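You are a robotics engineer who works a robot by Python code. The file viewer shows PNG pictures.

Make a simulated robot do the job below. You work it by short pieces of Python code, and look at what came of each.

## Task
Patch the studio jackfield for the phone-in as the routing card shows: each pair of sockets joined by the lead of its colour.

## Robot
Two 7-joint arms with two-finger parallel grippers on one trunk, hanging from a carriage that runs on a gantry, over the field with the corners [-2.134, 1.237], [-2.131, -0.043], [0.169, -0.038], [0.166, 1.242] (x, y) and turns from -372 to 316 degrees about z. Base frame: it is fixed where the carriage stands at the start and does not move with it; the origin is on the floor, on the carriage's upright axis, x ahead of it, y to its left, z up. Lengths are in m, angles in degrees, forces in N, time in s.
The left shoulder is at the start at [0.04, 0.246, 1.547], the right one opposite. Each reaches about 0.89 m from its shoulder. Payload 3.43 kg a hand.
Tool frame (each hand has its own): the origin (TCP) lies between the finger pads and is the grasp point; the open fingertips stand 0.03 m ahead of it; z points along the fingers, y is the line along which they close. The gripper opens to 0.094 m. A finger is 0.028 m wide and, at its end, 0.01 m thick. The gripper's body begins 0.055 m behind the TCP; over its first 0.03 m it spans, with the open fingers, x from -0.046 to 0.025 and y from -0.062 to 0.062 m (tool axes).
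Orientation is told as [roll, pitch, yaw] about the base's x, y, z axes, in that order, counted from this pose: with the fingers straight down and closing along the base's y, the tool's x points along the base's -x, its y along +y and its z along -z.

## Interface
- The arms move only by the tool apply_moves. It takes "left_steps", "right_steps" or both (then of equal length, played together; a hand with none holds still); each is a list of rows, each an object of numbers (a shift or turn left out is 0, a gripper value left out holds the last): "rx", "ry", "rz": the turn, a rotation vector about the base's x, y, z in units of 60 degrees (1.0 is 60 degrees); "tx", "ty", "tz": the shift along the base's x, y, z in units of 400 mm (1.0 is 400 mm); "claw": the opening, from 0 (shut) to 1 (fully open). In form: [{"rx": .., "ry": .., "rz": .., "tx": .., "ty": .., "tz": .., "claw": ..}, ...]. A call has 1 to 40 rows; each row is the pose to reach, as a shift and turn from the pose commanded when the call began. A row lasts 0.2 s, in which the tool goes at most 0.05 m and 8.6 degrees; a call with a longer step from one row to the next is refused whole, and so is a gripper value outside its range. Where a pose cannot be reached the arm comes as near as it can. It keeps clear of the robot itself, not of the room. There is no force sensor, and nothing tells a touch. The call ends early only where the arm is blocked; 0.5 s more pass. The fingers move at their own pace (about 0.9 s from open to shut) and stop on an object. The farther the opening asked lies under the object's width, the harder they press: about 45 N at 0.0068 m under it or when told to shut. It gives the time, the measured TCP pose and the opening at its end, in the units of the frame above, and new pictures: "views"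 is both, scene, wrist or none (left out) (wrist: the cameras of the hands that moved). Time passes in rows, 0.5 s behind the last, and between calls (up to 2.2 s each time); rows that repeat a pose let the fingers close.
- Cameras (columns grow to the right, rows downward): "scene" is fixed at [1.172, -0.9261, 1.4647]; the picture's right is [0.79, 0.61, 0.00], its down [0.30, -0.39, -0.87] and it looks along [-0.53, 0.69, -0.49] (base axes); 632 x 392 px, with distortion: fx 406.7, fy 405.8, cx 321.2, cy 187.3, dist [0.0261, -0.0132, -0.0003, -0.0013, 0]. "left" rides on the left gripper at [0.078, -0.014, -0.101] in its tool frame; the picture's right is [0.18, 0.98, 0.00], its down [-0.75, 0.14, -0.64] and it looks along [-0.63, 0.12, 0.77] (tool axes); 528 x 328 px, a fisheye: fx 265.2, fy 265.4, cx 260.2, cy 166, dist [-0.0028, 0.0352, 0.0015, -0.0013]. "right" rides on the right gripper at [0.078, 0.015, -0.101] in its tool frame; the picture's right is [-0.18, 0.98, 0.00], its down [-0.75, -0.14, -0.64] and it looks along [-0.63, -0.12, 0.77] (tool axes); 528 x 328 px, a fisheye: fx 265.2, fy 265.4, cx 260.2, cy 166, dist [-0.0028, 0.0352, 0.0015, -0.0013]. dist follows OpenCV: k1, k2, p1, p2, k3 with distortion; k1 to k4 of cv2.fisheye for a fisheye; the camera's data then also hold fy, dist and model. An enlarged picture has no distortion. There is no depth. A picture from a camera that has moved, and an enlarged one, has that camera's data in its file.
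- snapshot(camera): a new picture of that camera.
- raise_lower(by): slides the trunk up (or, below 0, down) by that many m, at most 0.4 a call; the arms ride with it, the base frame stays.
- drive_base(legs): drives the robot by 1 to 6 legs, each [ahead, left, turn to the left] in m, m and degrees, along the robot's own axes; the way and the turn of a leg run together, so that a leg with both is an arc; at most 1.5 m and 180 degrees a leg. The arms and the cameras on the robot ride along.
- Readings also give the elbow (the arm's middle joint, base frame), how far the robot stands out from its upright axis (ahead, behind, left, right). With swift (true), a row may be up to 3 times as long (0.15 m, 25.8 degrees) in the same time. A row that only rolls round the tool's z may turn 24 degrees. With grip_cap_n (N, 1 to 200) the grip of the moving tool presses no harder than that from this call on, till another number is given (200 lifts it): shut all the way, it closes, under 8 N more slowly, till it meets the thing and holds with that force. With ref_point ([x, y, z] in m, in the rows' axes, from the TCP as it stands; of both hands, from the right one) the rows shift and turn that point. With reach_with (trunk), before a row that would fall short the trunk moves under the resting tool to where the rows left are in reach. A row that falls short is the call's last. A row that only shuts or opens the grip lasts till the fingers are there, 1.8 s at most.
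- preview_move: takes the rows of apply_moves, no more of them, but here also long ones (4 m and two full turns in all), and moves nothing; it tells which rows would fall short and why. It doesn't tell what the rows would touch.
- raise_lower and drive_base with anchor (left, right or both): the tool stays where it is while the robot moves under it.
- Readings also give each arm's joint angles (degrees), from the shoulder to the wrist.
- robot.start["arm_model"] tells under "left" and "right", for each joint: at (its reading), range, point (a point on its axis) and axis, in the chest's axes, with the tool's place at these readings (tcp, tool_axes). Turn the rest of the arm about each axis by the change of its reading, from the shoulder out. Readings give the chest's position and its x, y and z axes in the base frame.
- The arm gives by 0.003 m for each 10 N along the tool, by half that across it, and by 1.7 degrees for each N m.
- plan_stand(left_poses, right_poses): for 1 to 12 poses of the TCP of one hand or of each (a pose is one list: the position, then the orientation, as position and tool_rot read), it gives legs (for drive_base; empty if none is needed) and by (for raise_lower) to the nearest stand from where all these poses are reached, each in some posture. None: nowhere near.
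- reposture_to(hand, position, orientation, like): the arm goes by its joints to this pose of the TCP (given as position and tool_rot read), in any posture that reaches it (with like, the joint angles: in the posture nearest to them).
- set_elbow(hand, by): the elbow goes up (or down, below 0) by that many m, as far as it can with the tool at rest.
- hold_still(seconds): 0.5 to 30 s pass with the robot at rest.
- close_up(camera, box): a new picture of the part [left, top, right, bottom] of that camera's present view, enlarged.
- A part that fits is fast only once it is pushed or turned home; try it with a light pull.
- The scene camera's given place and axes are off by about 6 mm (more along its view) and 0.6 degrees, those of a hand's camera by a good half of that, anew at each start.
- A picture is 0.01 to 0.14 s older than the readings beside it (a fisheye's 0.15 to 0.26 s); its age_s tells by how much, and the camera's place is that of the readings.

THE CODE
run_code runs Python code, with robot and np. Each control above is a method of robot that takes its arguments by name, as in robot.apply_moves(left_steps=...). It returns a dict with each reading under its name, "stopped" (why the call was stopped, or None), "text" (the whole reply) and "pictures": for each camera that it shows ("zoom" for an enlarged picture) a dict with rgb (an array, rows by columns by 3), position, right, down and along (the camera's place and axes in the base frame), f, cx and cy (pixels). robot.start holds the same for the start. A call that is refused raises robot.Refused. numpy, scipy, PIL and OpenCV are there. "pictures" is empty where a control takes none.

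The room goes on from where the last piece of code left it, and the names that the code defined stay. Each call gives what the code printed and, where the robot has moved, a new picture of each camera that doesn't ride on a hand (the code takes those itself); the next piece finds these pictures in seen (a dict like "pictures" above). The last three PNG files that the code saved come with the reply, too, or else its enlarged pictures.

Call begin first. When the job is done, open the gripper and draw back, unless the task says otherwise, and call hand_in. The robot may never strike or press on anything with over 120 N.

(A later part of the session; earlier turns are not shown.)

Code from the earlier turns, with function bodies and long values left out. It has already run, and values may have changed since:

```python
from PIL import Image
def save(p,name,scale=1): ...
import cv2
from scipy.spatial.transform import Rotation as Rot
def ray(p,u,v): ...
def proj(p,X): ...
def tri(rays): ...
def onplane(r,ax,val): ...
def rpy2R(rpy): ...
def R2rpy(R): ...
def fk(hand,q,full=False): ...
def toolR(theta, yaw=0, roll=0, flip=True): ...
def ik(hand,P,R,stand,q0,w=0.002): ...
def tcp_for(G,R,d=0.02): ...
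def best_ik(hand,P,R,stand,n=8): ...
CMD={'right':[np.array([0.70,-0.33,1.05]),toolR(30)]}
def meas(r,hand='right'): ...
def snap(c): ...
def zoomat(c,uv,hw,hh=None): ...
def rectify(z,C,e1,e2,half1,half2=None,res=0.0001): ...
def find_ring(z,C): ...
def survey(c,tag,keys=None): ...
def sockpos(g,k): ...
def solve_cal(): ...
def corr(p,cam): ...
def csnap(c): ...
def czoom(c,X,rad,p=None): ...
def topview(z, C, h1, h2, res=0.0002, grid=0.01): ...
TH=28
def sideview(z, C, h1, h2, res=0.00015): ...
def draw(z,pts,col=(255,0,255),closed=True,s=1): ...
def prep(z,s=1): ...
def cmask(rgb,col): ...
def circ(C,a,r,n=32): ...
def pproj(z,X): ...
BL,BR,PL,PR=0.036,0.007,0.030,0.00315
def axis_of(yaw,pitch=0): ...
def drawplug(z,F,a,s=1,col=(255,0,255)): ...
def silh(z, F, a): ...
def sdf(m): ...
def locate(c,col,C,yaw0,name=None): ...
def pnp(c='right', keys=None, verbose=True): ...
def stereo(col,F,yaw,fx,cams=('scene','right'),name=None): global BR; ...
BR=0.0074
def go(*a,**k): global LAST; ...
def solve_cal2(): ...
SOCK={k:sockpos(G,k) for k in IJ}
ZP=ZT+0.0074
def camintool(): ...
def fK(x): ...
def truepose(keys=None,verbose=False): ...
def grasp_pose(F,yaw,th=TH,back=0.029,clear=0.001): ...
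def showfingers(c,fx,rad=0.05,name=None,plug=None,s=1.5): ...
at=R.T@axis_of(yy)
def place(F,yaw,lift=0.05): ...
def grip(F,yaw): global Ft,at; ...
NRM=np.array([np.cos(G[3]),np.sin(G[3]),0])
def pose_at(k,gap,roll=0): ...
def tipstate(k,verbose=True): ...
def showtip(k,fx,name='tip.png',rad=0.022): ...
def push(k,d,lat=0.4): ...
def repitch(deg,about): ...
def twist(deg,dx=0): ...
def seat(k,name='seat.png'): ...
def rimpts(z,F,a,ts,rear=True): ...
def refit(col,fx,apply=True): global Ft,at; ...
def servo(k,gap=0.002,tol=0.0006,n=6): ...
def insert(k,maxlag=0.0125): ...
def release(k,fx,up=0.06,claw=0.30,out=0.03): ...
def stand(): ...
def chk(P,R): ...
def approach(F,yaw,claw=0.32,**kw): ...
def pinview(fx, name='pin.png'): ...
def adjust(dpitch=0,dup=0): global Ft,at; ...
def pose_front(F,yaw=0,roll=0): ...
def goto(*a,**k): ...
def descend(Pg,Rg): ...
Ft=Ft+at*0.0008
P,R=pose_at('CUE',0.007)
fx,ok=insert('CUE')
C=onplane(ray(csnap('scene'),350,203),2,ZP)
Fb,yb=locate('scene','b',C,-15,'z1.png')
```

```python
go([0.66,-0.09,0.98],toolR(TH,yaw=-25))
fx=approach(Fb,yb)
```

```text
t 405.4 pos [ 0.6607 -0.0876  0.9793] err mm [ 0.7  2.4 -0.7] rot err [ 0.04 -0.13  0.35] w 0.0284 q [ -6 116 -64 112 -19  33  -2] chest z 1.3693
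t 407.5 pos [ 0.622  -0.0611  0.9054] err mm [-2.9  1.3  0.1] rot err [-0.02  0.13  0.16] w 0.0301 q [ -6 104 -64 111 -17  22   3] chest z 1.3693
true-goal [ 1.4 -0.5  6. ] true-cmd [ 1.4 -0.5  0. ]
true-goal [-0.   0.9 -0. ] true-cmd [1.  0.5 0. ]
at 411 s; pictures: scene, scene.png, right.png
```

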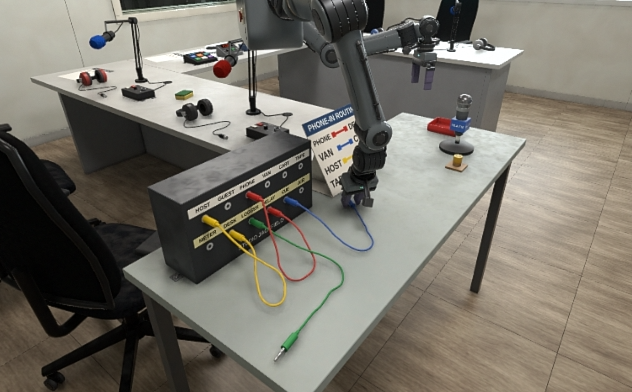

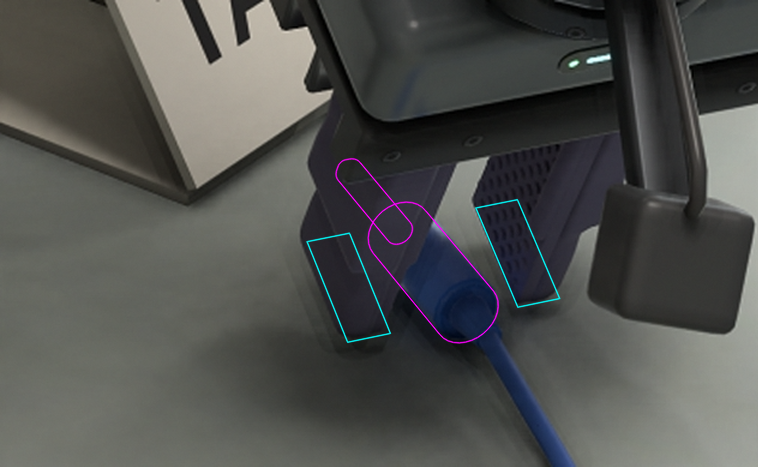

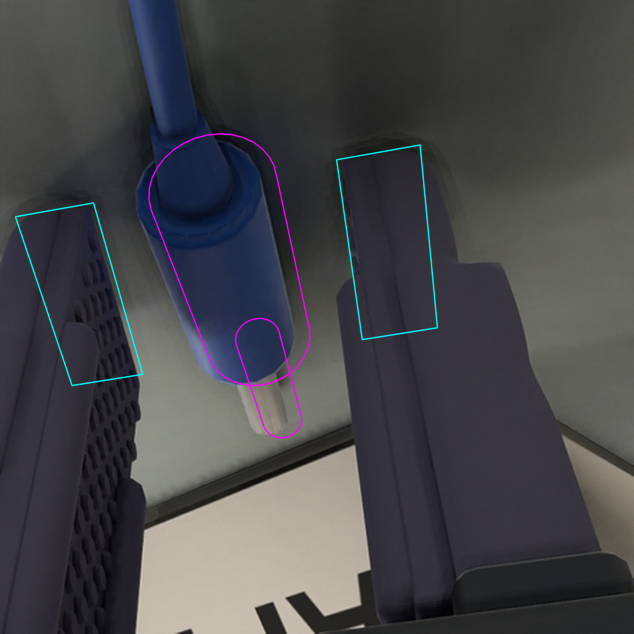

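```python
grip(Fb,yb)
go(*pose_front([0.61,-0.07,0.90],-25),step=0.015)
go(*pose_front([0.63,-0.20,0.985],0),step=0.015)
P,R=pose_at('VAN',0.04); go(P+[0,0.005,0.005],R,step=0.015)
go(*pose_at('VAN',0.018),step=0.012)
T,a,fx=tipstate('VAN'); pnp(); refit('b',fx,apply=False); pinview(fx); showfingers('right',fx,rad=0.04,plug=(fx.P+fx.R@Ft,fx.R@at),s=1.5)
```

```text
t 412.4 pos [ 0.6169 -0.0585  0.8544] err mm [-0.3 -0.6 -0.9] rot err [-0.02  0.13  0.16] w 0.0133 q [ -7  95 -63 104 -20  20   0] chest z 1.3693
in hand [-0.0151  0.0006  0.0378] [-0.8822 -0.0024  0.4707]
t 414.6 pos [ 0.6382 -0.0828  0.9248] err mm [-0.   0.4 -1.4] rot err [ 0.12 -0.15  0.01] w 0.0133 q [ -7 107 -64 109 -20  27  -4] chest z 1.3693
t 417.7 pos [ 0.6587 -0.1979  1.0105] err mm [-2.4  2.1 -0.7] rot err [ 0.18 -0.08 -0.19] w 0.0133 q [-14 123 -69 108 -19  38 -34] chest z 1.3693
t 420.1 pos [ 0.6229 -0.298   1.0075] err mm [-2.5  1.   0. ] rot err [ 0.35 -0.08 -0.27] w 0.0133 q [-12 120 -87 103  -8  39 -42] chest z 1.3693
t 421.4 pos [ 0.6008 -0.3027  1.0025] err mm [-2.6  1.3  0. ] rot err [ 0.18 -0.18 -0.07] w 0.0133 q [-12 119 -90 105  -6  36 -42] chest z 1.3693
tip-sock mm [15.85  1.63  1.02] axis yaw,pitch [-0.07 -0.04]
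pnp ['METER', 'AIR', 'GUEST', 'TAPE'] [ 0.32 -0.02 -0.65] [-0.03  0.01  0.04] rms 0.15
refit fwd,side,up mm, pitch [ 1.54 -0.   -1.3   0.04] res [-0.2 -0.1 -0.1 -0.1  0.   0.  -0.1 -0.2 -0.1 -0.3 -0.1 -0.2  0.1 -0.1  0.1 -0.2  0.   0.4  0.5 -0.   0.1  0.1 -0.3]
across dir [0.0002 0.6171 0.7869]  25 px = 1 mm
  edges mm up [np.float64(2.04), np.float64(-3.2)]
  edges mm up [np.float64(2.0), np.float64(-2.04)]
  edges mm up [np.float64(2.04), np.float64(-2.08)]
at 422 s; pictures: scene, pin.png, right.png
```

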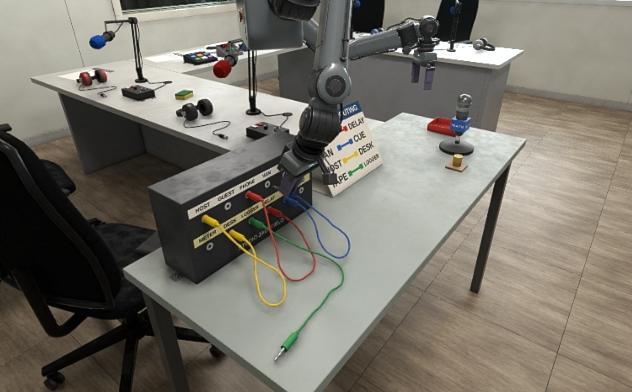

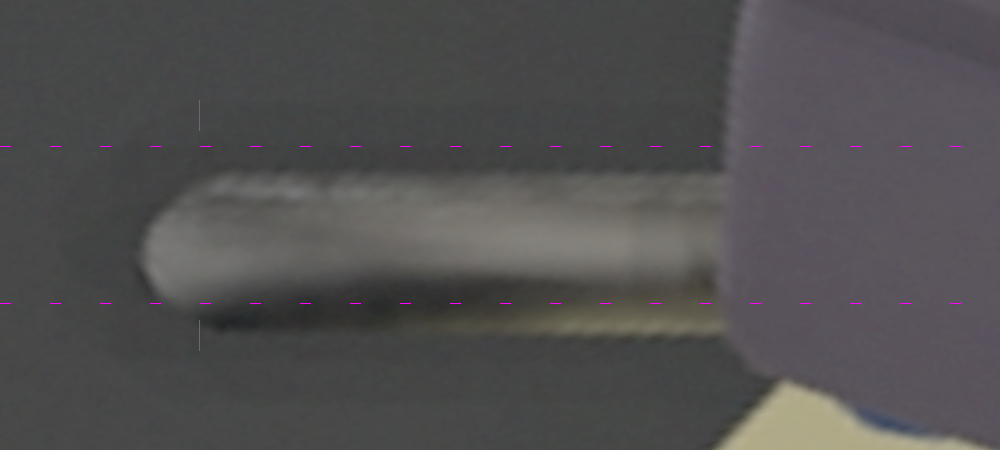

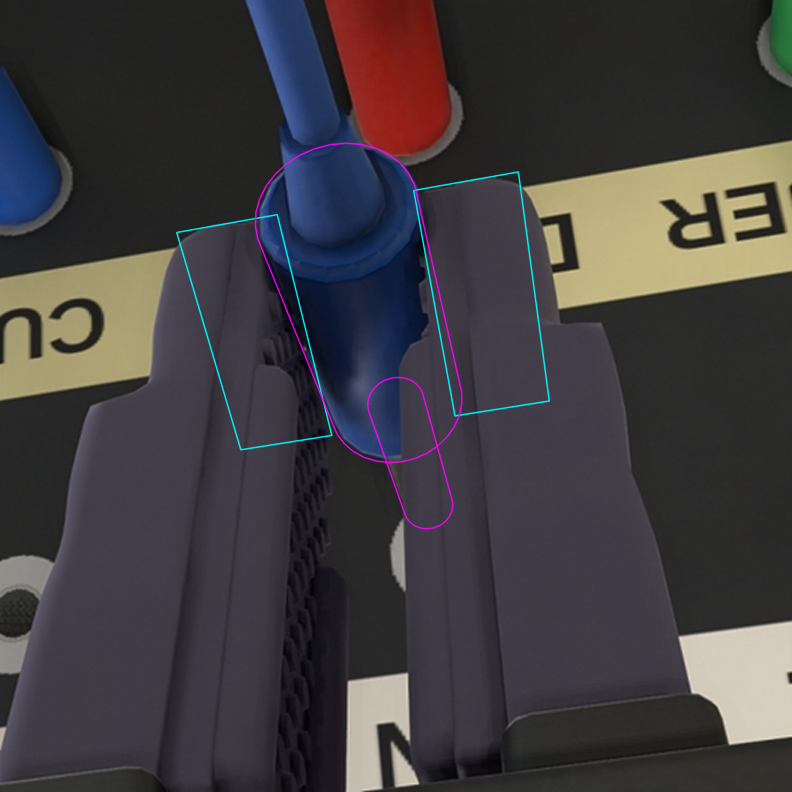

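```python
Ft=Ft+at*0.0016; adjust(0.1,-1.45)
fx=servo('VAN',gap=0.004); pinview(fx)
fx,ok=insert('VAN')
if ok:
    release('VAN',fx,up=0.04); seat('VAN')
    go([0.72,-0.30,1.07],toolR(20))
    save(zoomat('scene',(300,275),120,110),'z2.png',1.6)
else: z=showtip('VAN',fx,rad=0.018)
```

```text
tip-sock mm [14.25  1.64 -0.33] axis yaw,pitch [-0.07  0.06]
tip-sock mm [ 6.8  -0.11 -0.53] axis yaw,pitch [-0.1   0.09]
tip-sock mm [ 5.2   0.85 -0.01] axis yaw,pitch [-0.1   0.08]
tip-sock mm [ 4.26  0.23 -0.15] axis yaw,pitch [-0.1   0.03]
across dir [0.0015 0.6197 0.7848]  25 px = 1 mm
  edges mm up [np.float64(3.2), np.float64(-3.08)]
  edges mm up [np.float64(3.2), np.float64(-3.08)]
  edges mm up [np.float64(3.2), np.float64(-3.08)]
tip-sock mm [-4.37  0.13  0.05] axis yaw,pitch [-0.08  0.06]
   lag [-0.1  1.8  0.8]
depth 10.33  yz [-0.03  0.17] lag [0.8 1.9 1.2] pitch -0.18
depth 16.73  yz [-0.08  0.11] lag [1.4 1.7 1.2] pitch -0.23
depth 18.13  yz [-0.13  0.13] lag [3.8 1.7 1.6] pitch -0.59
depth 19.16  yz [-0.14  0.13] lag [6.5 1.9 2. ] pitch -0.59
depth 24.45  yz [-0.13  0.13] lag [5.4 1.8 1.7] pitch 0.06
depth 28.27  yz [-0.17  0.1 ] lag [5.4 1.9 1.9] pitch -0.12
depth 29.68  yz [-0.15  0.08] lag [6.5 1.9 1.9] pitch -0.17
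depth 29.70  yz [-0.19  0.06] lag [8.9 1.9 2.1] pitch -0.29
depth 29.67  yz [-0.26 -0.02] lag [11.2  2.3  2.5] pitch -0.57
HOME
tip-sock mm [-29.66  -0.17   0.03] axis yaw,pitch [ 0.44 -0.45]
t 444.6 pos [ 0.5976 -0.3051  1.0701] err mm [-1.   0.9  0.5] rot err [-0.09 -0.18  0.37] w 0.0284 q [-13 129 -93 110  -5  40 -44] chest z 1.3682
t 446.6 pos [ 0.7185 -0.2983  1.0682] err mm [-1.5  1.7 -1.8] rot err [ 0.09  0.2  -0.03] w 0.0284 q [-11 126 -84  96  -7  47 -39] chest z 1.3682
at 447 s; pictures: scene, pin.png, seat.png, z2.png
```

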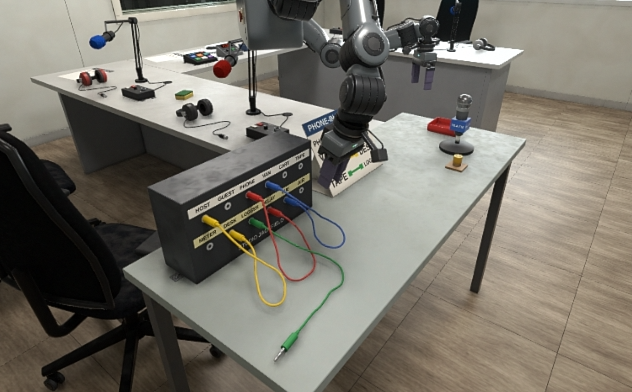

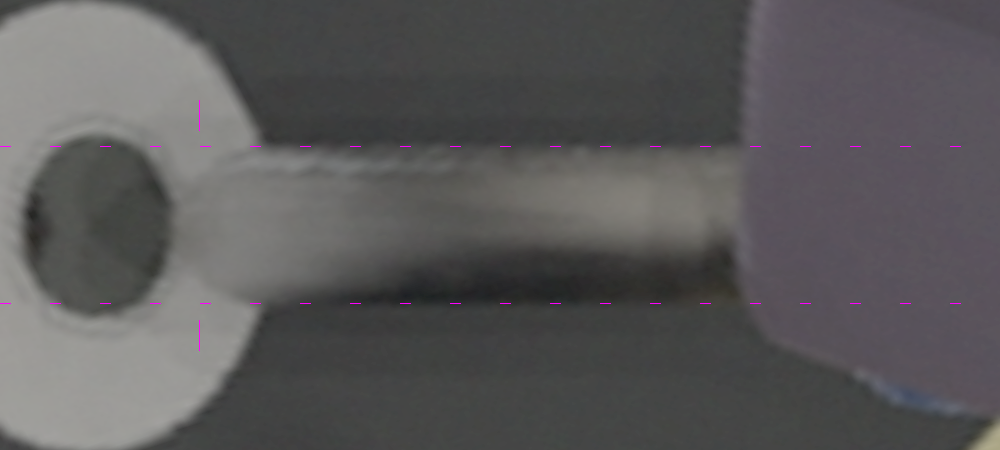

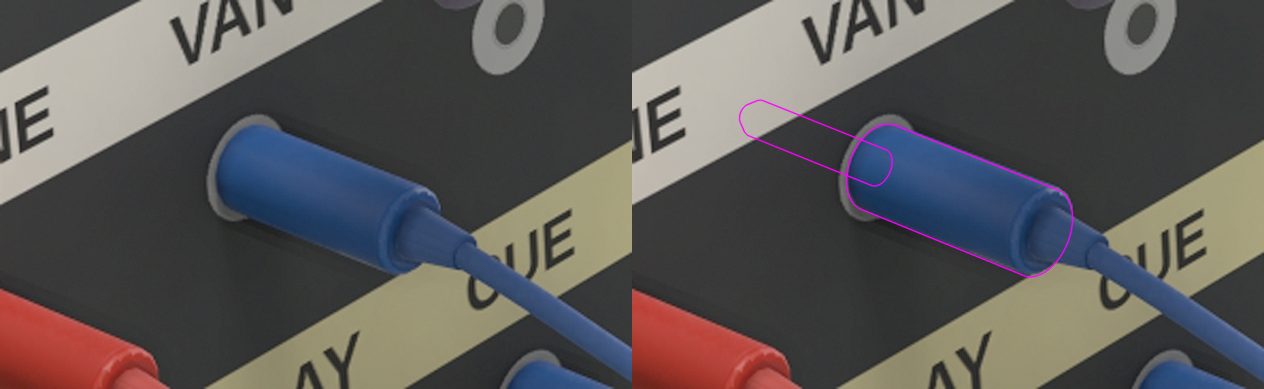

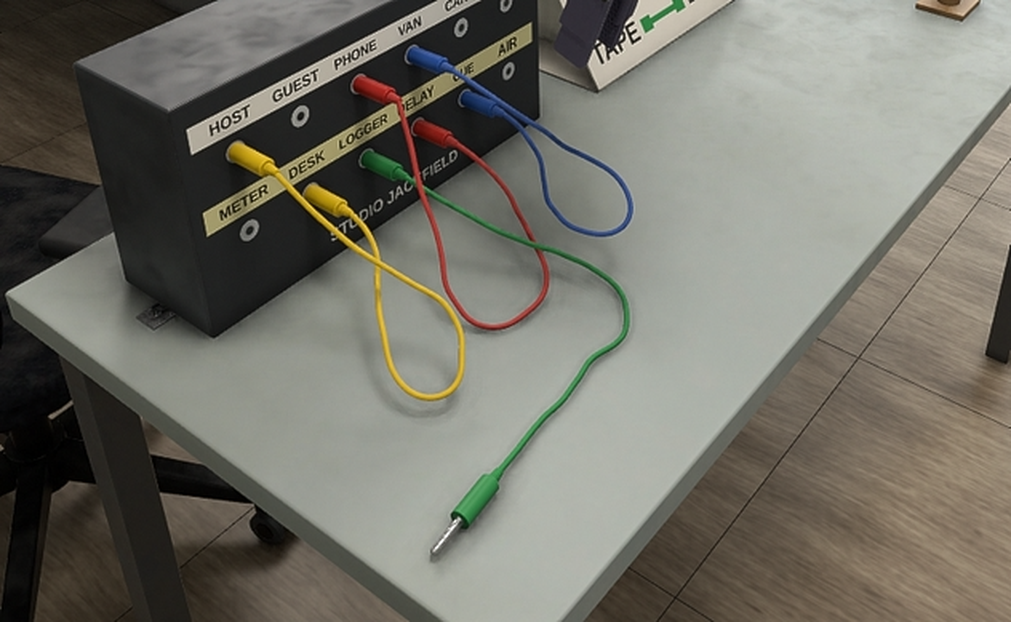

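```python
r=robot.drive_base(legs=[[-0.1115,-0.0846,0]]); print(r['stopped'],r['robot x, y, heading']); LAST=robot.hold_still(seconds=0.5)
CMD['right']=list(meas(LAST)); print(CMD['right'][0],stand())
C=onplane(ray(csnap('scene'),291,341),2,ZP); print(C)
Fg,yg=locate('scene','g',C,80,'z1.png'); chk(*grasp_pose(Fg,yg))
def preview(wps):
    P0,R0_=CMD['right']; st=[]
    for P,R in wps:
        t=(np.array(P)-P0)/0.4; v=np.degrees(Rot.from_matrix(R@R0_.T).as_rotvec())/60
        st.append(dict(tx=float(t[0]),ty=float(t[1]),tz=float(t[2]),rx=float(v[0]),ry=float(v[1]),rz=float(v[2])))
    print(robot.preview_move(right_steps=st)['text'])
Pg,Rg=grasp_pose(Fg,yg)
WP=[([0.82,-0.52,0.90],yg),([0.82,-0.47,0.98],55),([0.81,-0.38,1.02],25),([0.78,-0.25,1.03],0),([0.70,-0.16,1.02],-5),([0.62,-0.17,0.99],0)]
preview([([0.80,-0.50,1.0],toolR(TH,yaw=65)),(Pg+[0,0,0.05],Rg),(Pg,Rg)]+[pose_front(*w) for w in WP]+[pose_at('TAPE',0.01),pose_at('TAPE',-0.04)])
```

```text
None [0.1606, -0.0252, 52.8]
[ 0.7174 -0.4392  1.0681] (0.1571, -0.0284, np.float64(52.929567944706356), 1.3674)
[ 0.7983 -0.5365  0.8291]
scene g centre [ 797.4 -540. ] yaw 97.3 front [ 0.7996 -0.5579  0.8291] res 0.5
ik err 0.0000 margin 31 [ -15.   91.  -68.   68.  -27.    1. -141.] elbow [ 0.65 -0.35  1.34] wrist [ 0.78 -0.44  1.02]
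every row is in reach
at 449 s; pictures: scene, z1.png
```

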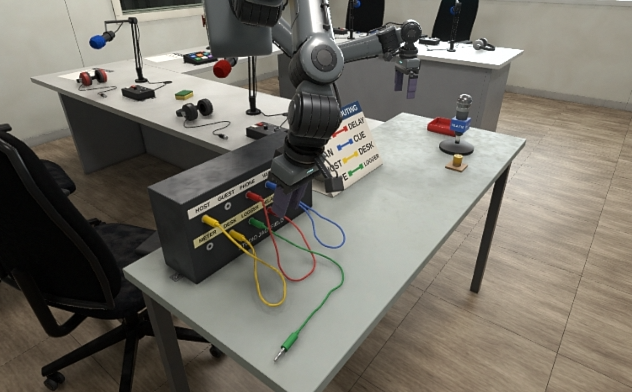

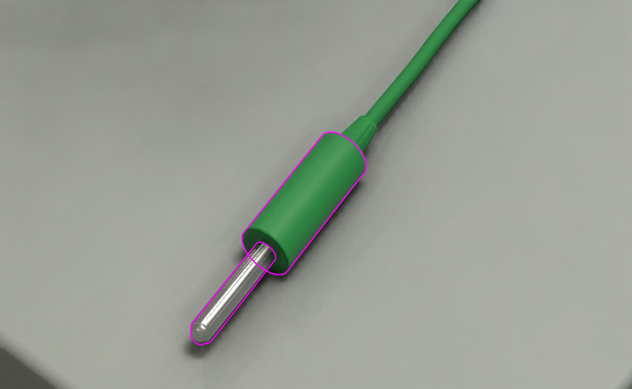

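```python
go([0.80,-0.50,1.0],toolR(TH,yaw=65))
fx=approach(Fg,yg); pnp()
```

```text
t 452.5 pos [ 0.801  -0.5004  1.0005] err mm [ 1.  -0.4  0.5] rot err [0.2  0.2  0.16] w 0.0284 q [-50 118 -58  80  -9  30 -91] chest z 1.3709
t 454.8 pos [ 0.7965 -0.5191  0.9062] err mm [ 1.9 -0.5  0.9] rot err [ 0.07  0.28 -0.01] w 0.0304 q [ -51  104  -46   78  -15    4 -127] chest z 1.3734
true-goal [ 2.6 -0.3  8.6] true-cmd [ 2.6 -0.3  2.6]
true-goal [ 1.  0. -1.] true-cmd [ 2.8 -0.2  1.7]
true-goal [-0.9 -0.1 -0.4] true-cmd [ 1.6 -0.3  1.6]
pnp [] [0. 0. 0.] [0. 0. 0.] rms None
at 459 s; pictures: scene, scene.png, right.png
```

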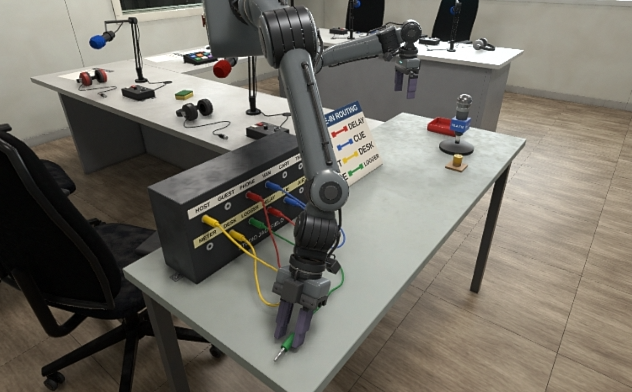

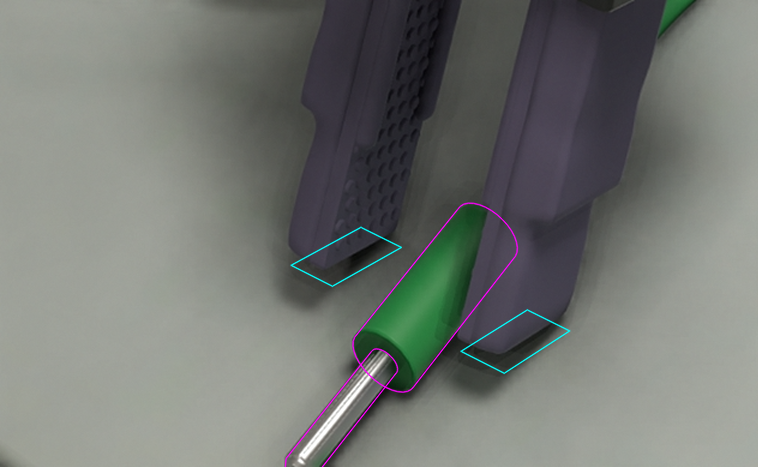

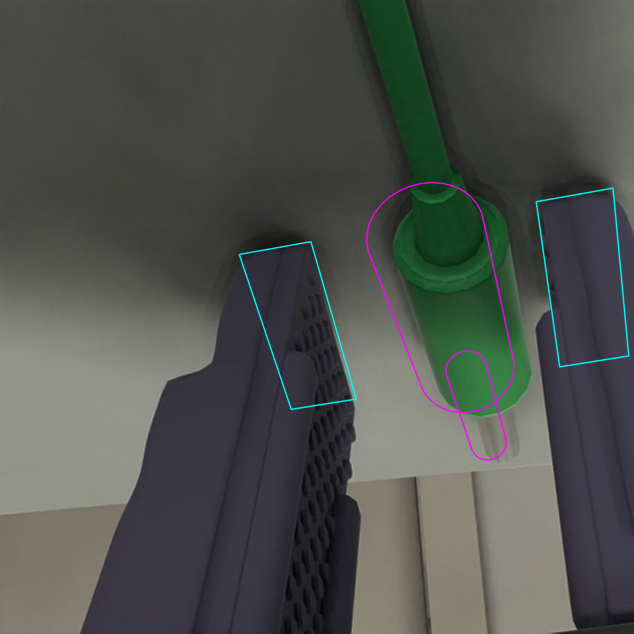

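```python
d=np.array([0.0023,-0.002,0.0003])
go(CMD['right'][0]+d,step=0.005)
Fg2=Fg+np.array([0.0026,-0.0024,0.0003])
P,R,fx=truepose(); showfingers('right',fx,rad=0.04,plug=(Fg2,axis_of(yg)),s=1.2)
grip(Fg2,yg)
go(*pose_front([0.81,-0.55,0.88],yg),step=0.012)
go(*pose_front(*WP[1]),step=0.015)
go(*pose_front(*WP[2]),step=0.015)
save(zoomat('scene',(310,270),130,110),'z2.png',1.6)
```

```text
t 460.0 pos [ 0.7965 -0.5288  0.8548] err mm [ 1.1 -0.5  1.1] rot err [-0.13  0.25 -0.01] w 0.0304 q [ -50   90  -32   67  -27    1 -142] chest z 1.3687
t 461.9 pos [ 0.7965 -0.5287  0.8548] err mm [ 1.1 -0.4  1.1] rot err [-0.13  0.25 -0.01] w 0.0132 q [ -50   90  -32   67  -27    1 -142] chest z 1.3687
in hand [-0.0164  0.0006  0.038 ] [-0.883  -0.0004  0.4696]
t 464.1 pos [ 0.8083 -0.5189  0.9071] err mm [ 2.4 -1.   1.3] rot err [-0.03  0.26 -0.11] w 0.0132 q [ -45  102  -48   76  -18    6 -130] chest z 1.369
t 466.8 pos [ 0.8385 -0.4447  1.0087] err mm [-0.  -1.2  2.9] rot err [-0.21  0.04  0.15] w 0.0132 q [ -39  112  -40   70  -44   35 -102] chest z 1.369
t 469.0 pos [ 0.8391 -0.3665  1.0477] err mm [-0.2 -0.2  1.9] rot err [-0.12  0.05 -0.05] w 0.0132 q [-40 113 -30  66 -59  50 -83] chest z 1.369
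at 469 s; pictures: scene, right.png, z2.png
```

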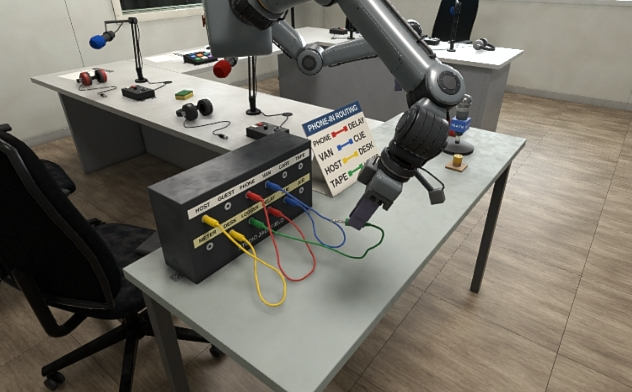

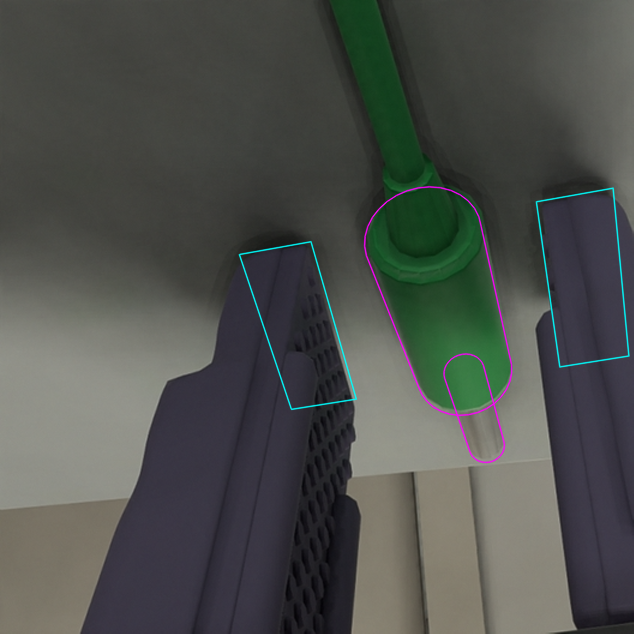

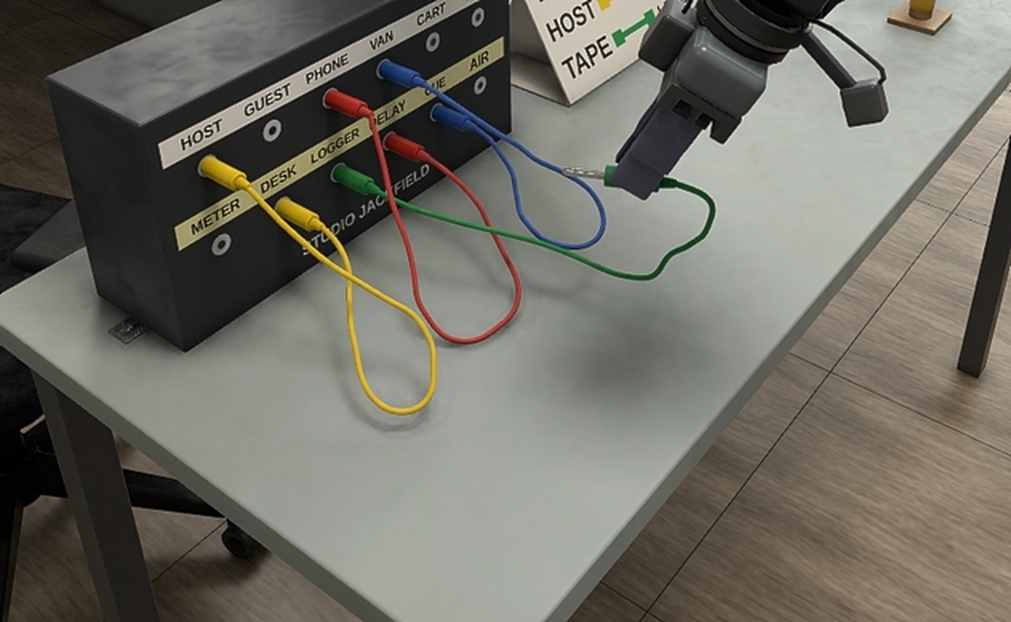

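```python
preview([pose_front(*w) for w in WP[3:]]+[pose_at('TAPE',0.01),pose_at('TAPE',-0.04)])
go(*pose_front(*WP[3]),step=0.015)
go(*pose_front(*WP[4]),step=0.015)
save(zoomat('scene',(330,240),130,110),'z2.png',1.6); save(snap('right'),'right.png',2)
preview([pose_front(*w) for w in WP[5:]]+[pose_at('TAPE',0.01),pose_at('TAPE',-0.04)])
```

```text
every row is in reach
t 471.5 pos [ 0.8135 -0.2508  1.0577] err mm [ 1.2 -0.8  1.9] rot err [ 0.09  0.09 -0.05] w 0.0132 q [-26 111 -24  77 -68  50 -53] chest z 1.3657
t 474.0 pos [ 0.7317 -0.1632  1.0459] err mm [-0.5 -0.4  0.1] rot err [0.02 0.19 0.  ] w 0.0132 q [ -2 107 -33 101 -66  37 -28] chest z 1.3657
every row is in reach
at 474 s; pictures: scene, z2.png, right.png
```

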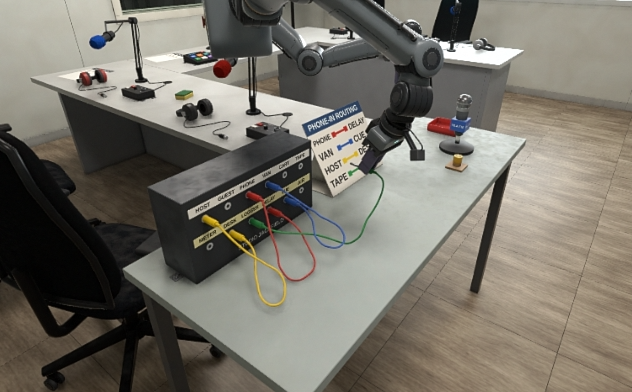

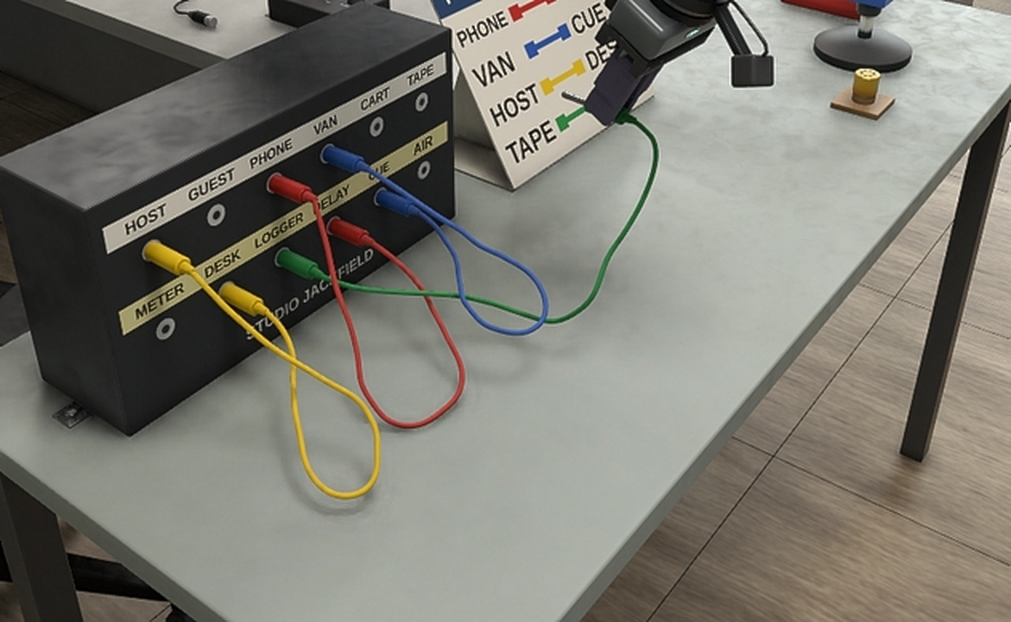

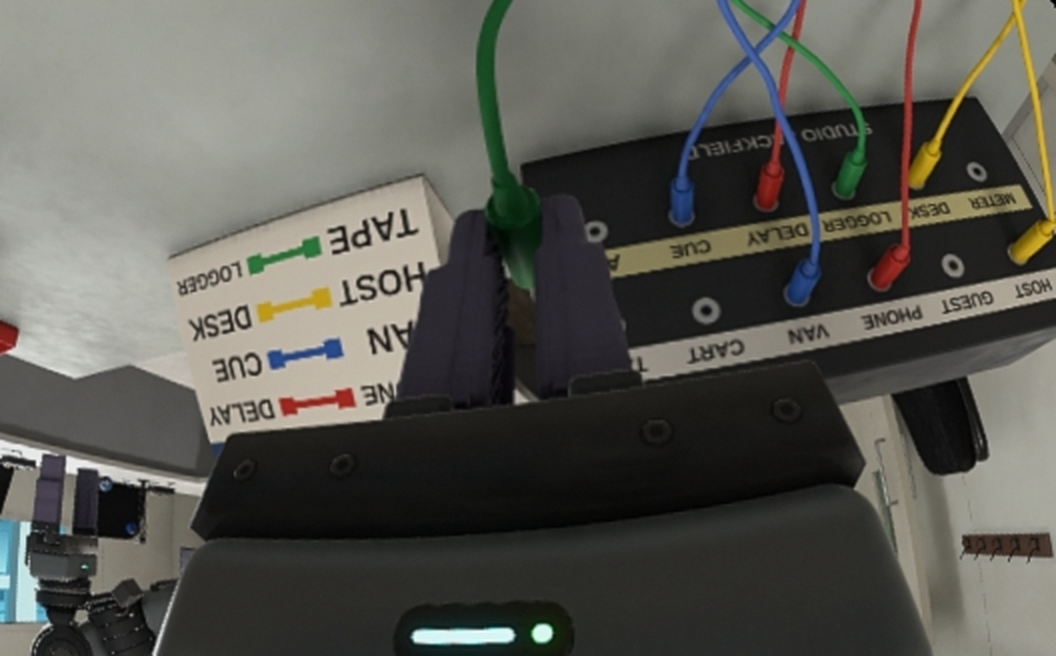

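```python
go(*pose_front(*WP[5]),step=0.015)
go(*pose_at('TAPE',0.018),step=0.012)
T,a,fx=tipstate('TAPE'); pnp(); refit('g',fx,apply=False); pinview(fx); showfingers('right',fx,rad=0.04,plug=(fx.P+fx.R@Ft,fx.R@at),s=1.5); save(snap('right'),'z2.png',2)
```

```text
t 476.1 pos [ 0.6508 -0.1694  1.0164] err mm [-1.5  0.6  0.6] rot err [ 0.   -0.11  0.  ] w 0.0132 q [  5 110 -48 117 -54  28 -22] chest z 1.3657
t 478.0 pos [ 0.6054 -0.176   1.0018] err mm [ 1.   0.4 -0.3] rot err [ 0.   -0.11 -0.08] w 0.0132 q [  6 112 -54 124 -48  22 -18] chest z 1.3657
tip-sock mm [20.35  1.09  0.94] axis yaw,pitch [ 0.02 -0.05]
pnp ['CART'] [ 0.16 -1.27  0.38] [-0.03  0.01  0.06] rms 0.03
refit fwd,side,up mm, pitch [-0.19  0.01 -0.76  0.21] res [-0.2 -0.  -0.2 -0.1 -0.3 -0.1 -0.3 -0.1 -0.2 -0.2 -0.1 -0.  -0.2  0.1  0.  -0.1  0.   0.5  0.4  0.   0.2  0.1  0.1]
across dir [-0.0009  0.5448  0.8386]  25 px = 1 mm
  edges mm up [np.float64(2.16), np.float64(-3.08)]
  edges mm up [np.float64(2.16), np.float64(-3.04)]
  edges mm up [np.float64(2.24), np.float64(-4.08)]
at 478 s; pictures: scene, pin.png, right.png, z2.png
```

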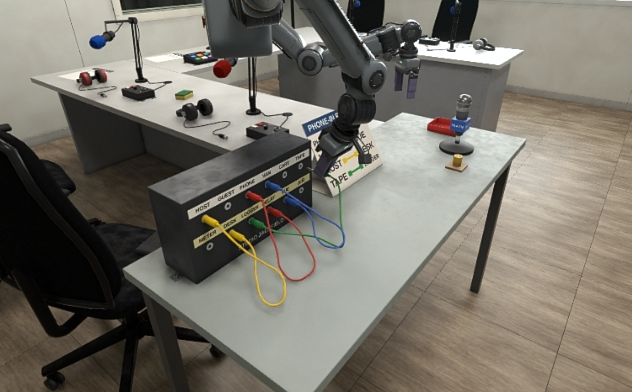

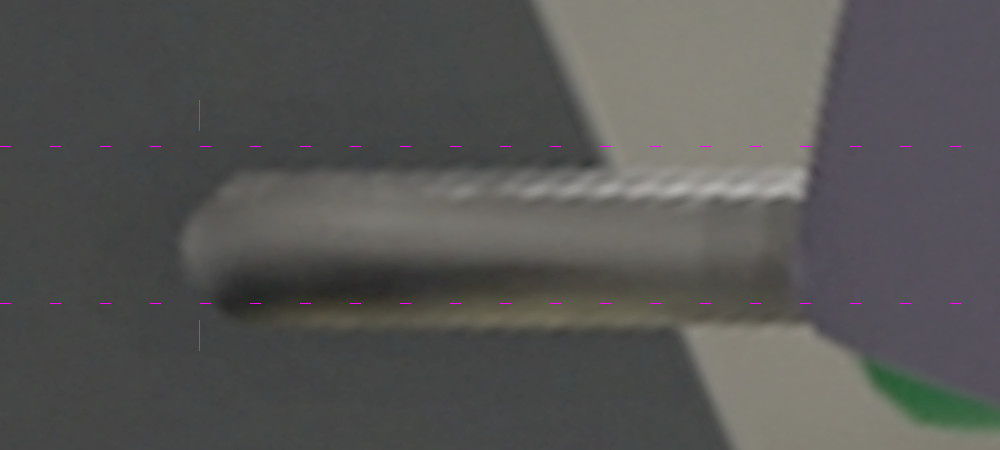

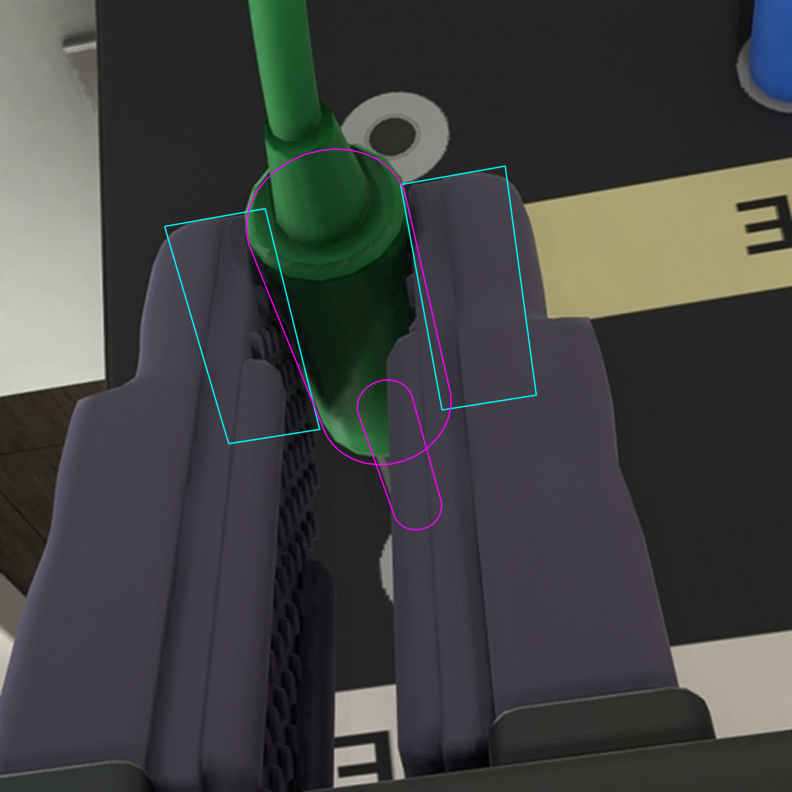

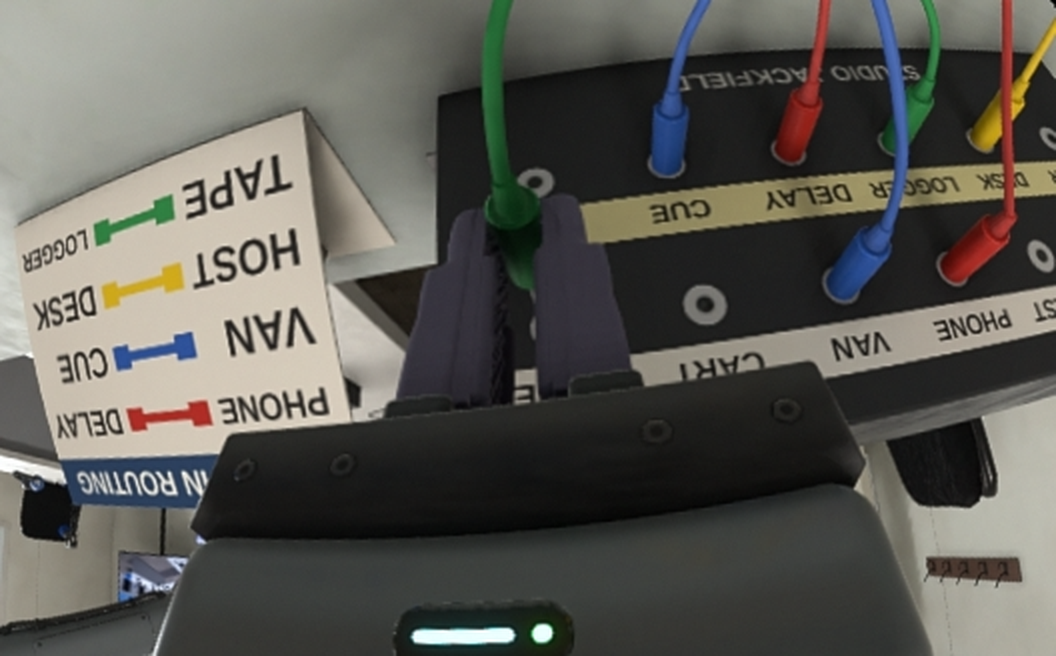

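```python
adjust(-0.1,-0.85)
fx=servo('TAPE',gap=0.004); pnp(); pinview(fx); z=showtip('TAPE',fx,rad=0.018)
```

```text
tip-sock mm [20.35  1.09 -0.01] axis yaw,pitch [ 0.02 -0.15]
tip-sock mm [ 6.5  -1.38  0.6 ] axis yaw,pitch [-0.02 -0.16]
tip-sock mm [ 3.21 -0.23  0.14] axis yaw,pitch [ 0.11 -0.16]
pnp ['CART'] [ 0.45 -1.52 -0.08] [-0.02 -0.01  0.07] rms 0.04
across dir [-0.0034  0.5446  0.8387]  25 px = 1 mm
  edges mm up [np.float64(3.24), np.float64(-3.04)]
  edges mm up [np.float64(3.24), np.float64(-3.04)]
  edges mm up [np.float64(3.24), np.float64(-3.04)]
at 481 s; pictures: scene, pin.png, tip.png
```

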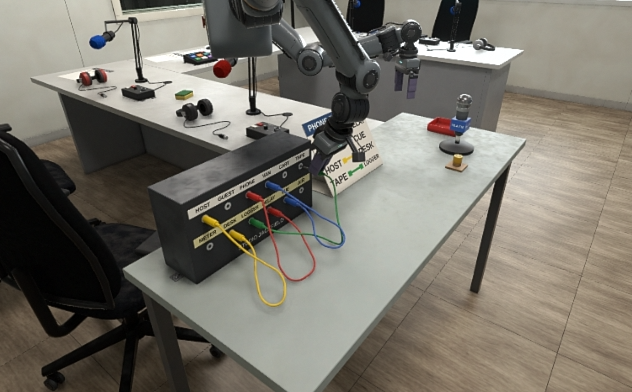

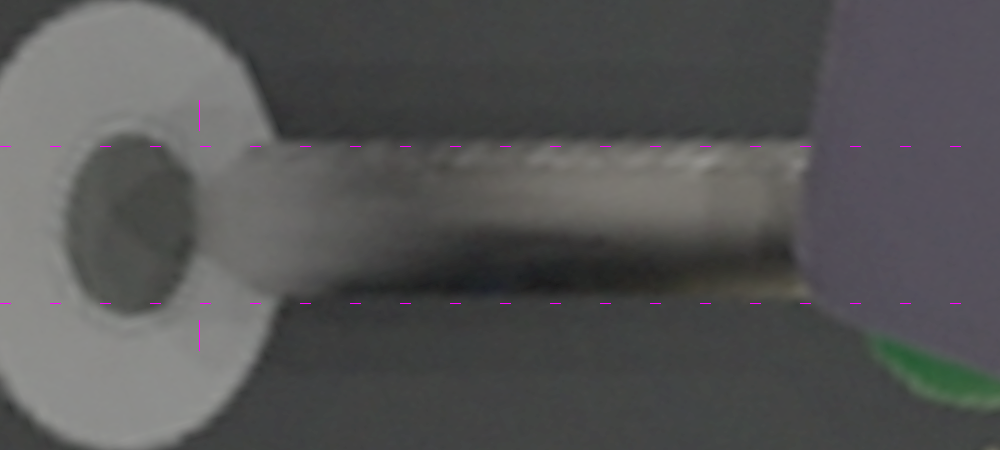

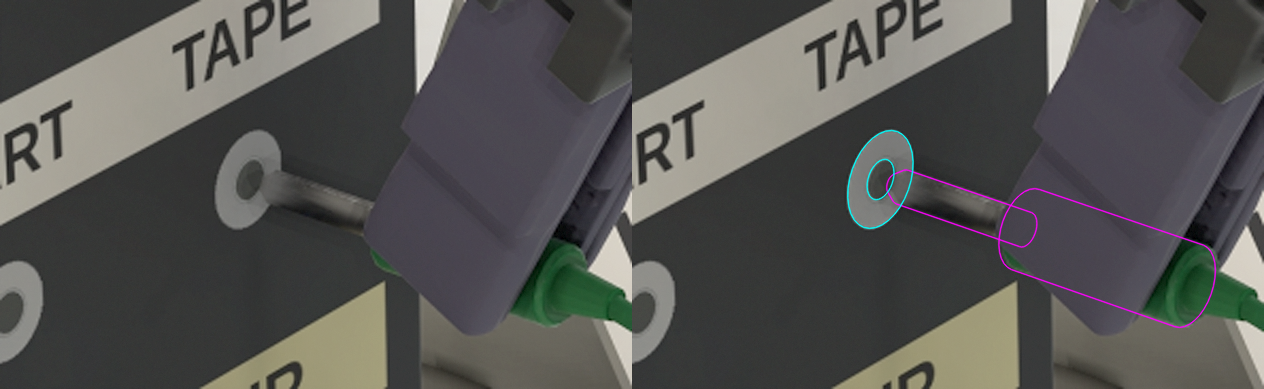

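```python
fx,ok=insert('TAPE')
z=showtip('TAPE',fx,rad=0.018); showfingers('right',fx,rad=0.04,plug=(fx.P+fx.R@Ft,fx.R@at),s=1.5)
```

```text
tip-sock mm [-4.31 -0.05 -0.1 ] axis yaw,pitch [ 0.02 -0.13]
   lag [ 1.  -0.   1.3]
depth 10.41  yz [-0.05 -0.34] lag [1.9 0.1 0.9] pitch -0.02
depth 16.38  yz [ 0.03 -0.22] lag [2.7 0.1 1.5] pitch -0.49
depth 18.46  yz [-0.04 -0.22] lag [4.4 0.3 2. ] pitch -0.64
depth 19.70  yz [-0.03 -0.14] lag [7.1 0.3 2.2] pitch -0.30
depth 23.33  yz [0.1  0.09] lag [7.6 0.3 1.9] pitch 0.34
depth 27.88  yz [-0.01  0.05] lag [7.2 0.2 1.7] pitch 0.28
depth 29.87  yz [ 0.13 -0.01] lag [7.5 0.4 2.1] pitch -0.33
depth 30.60  yz [-0.17 -0.4 ] lag [9.1 0.2 2.2] pitch -0.50
depth 30.69  yz [-0.17 -0.51] lag [11.3  0.1  2.5] pitch -0.56
HOME
at 495 s; pictures: scene, tip.png, right.png
```

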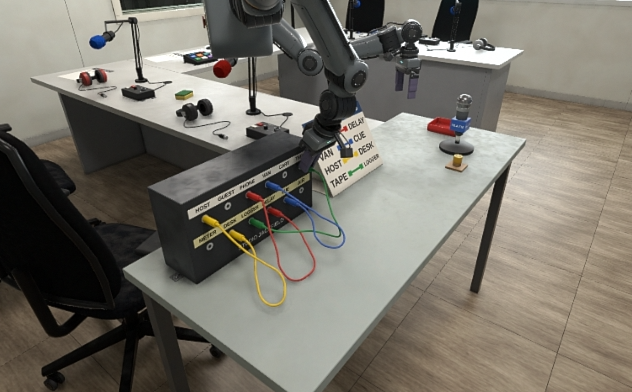

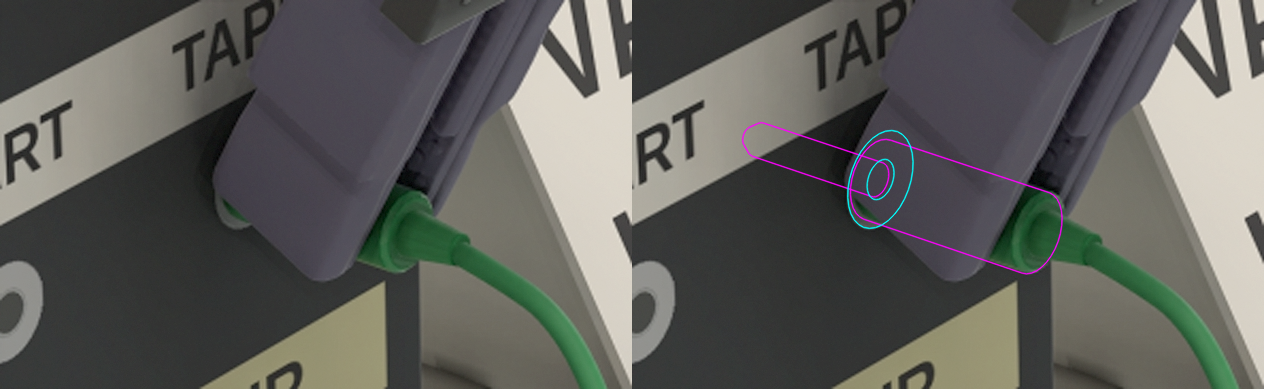

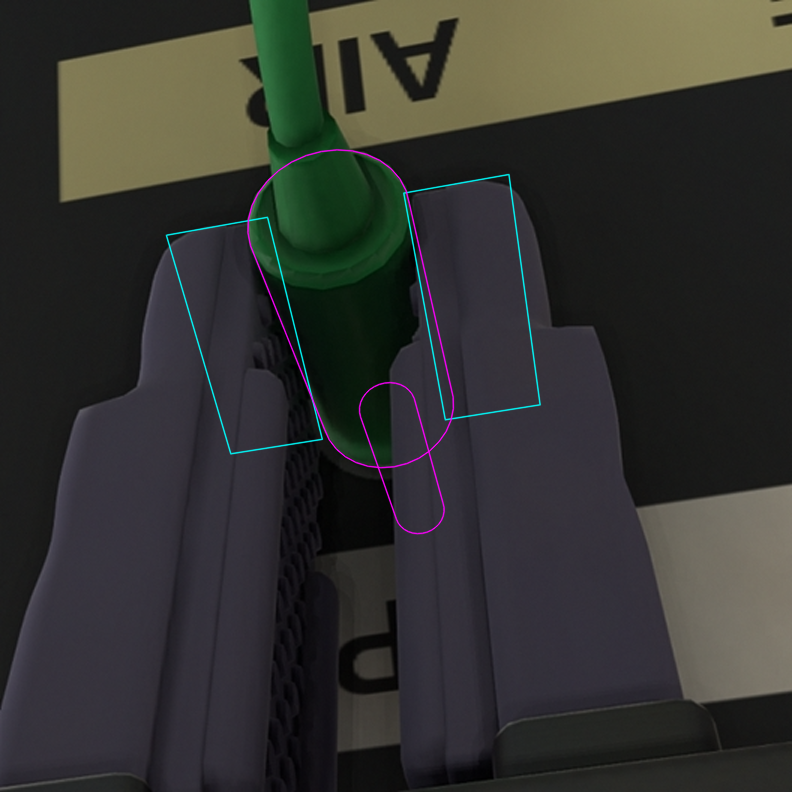

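```python
release('TAPE',fx,up=0.03,out=0.08)
go([0.74,-0.30,1.08],toolR(TH),claw=1.0)
LAST=robot.hold_still(seconds=8)
save(snap('right'),'right.png',2)
r=robot.raise_lower(by=0.15); print(r['stopped'],meas(r)[0]); LAST=robot.hold_still(seconds=2); CMD['right']=list(meas(LAST))
tiles=[]
for k in ['HOST','PHONE','VAN','TAPE','DESK','LOGGER','DELAY','CUE']:
    z=czoom('scene',SOCK[k]+NRM*0.018,0.018); z['rgb']=np.clip(255*(z['rgb']/255.)**0.7,0,255).astype(np.uint8); prep(z)
    draw(z,circ(SOCK[k]+NRM*(BL-0.0005),NRM,BR)); u,v=proj(z,SOCK[k]+NRM*0.018).astype(int)
    t=np.ascontiguousarray(z['im'][max(0,v-130):max(0,v-130)+260,u-160:u+160]); cv2.putText(t,k,(5,250),0,0.6,(255,255,255),1); tiles.append(t)
Image.fromarray(np.vstack([np.hstack(tiles[:4]),np.hstack(tiles[4:])])).save('seats.png')
save(zoomat('scene',(275,215),125,105),'z2.png',2)
```

```text
tip-sock mm [-30.29  -0.08  -0.14] axis yaw,pitch [ 0.34 -0.05]
t 501.1 pos [ 0.6465 -0.176   1.0576] err mm [-0.5  0.5 -0.6] rot err [-0.    0.09  0.12] w 0.028 q [  6 118 -48 121 -52  32 -21] chest z 1.3673
t 503.5 pos [ 0.7404 -0.2991  1.0801] err mm [0.4 0.9 0.1] rot err [0.18 0.1  0.11] w 0.0939 q [ -2 122 -56  98 -51  48 -45] chest z 1.3673
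None [ 0.7422 -0.2995  1.2298]
at 516 s; pictures: scene, right.png, seats.png, z2.png
```

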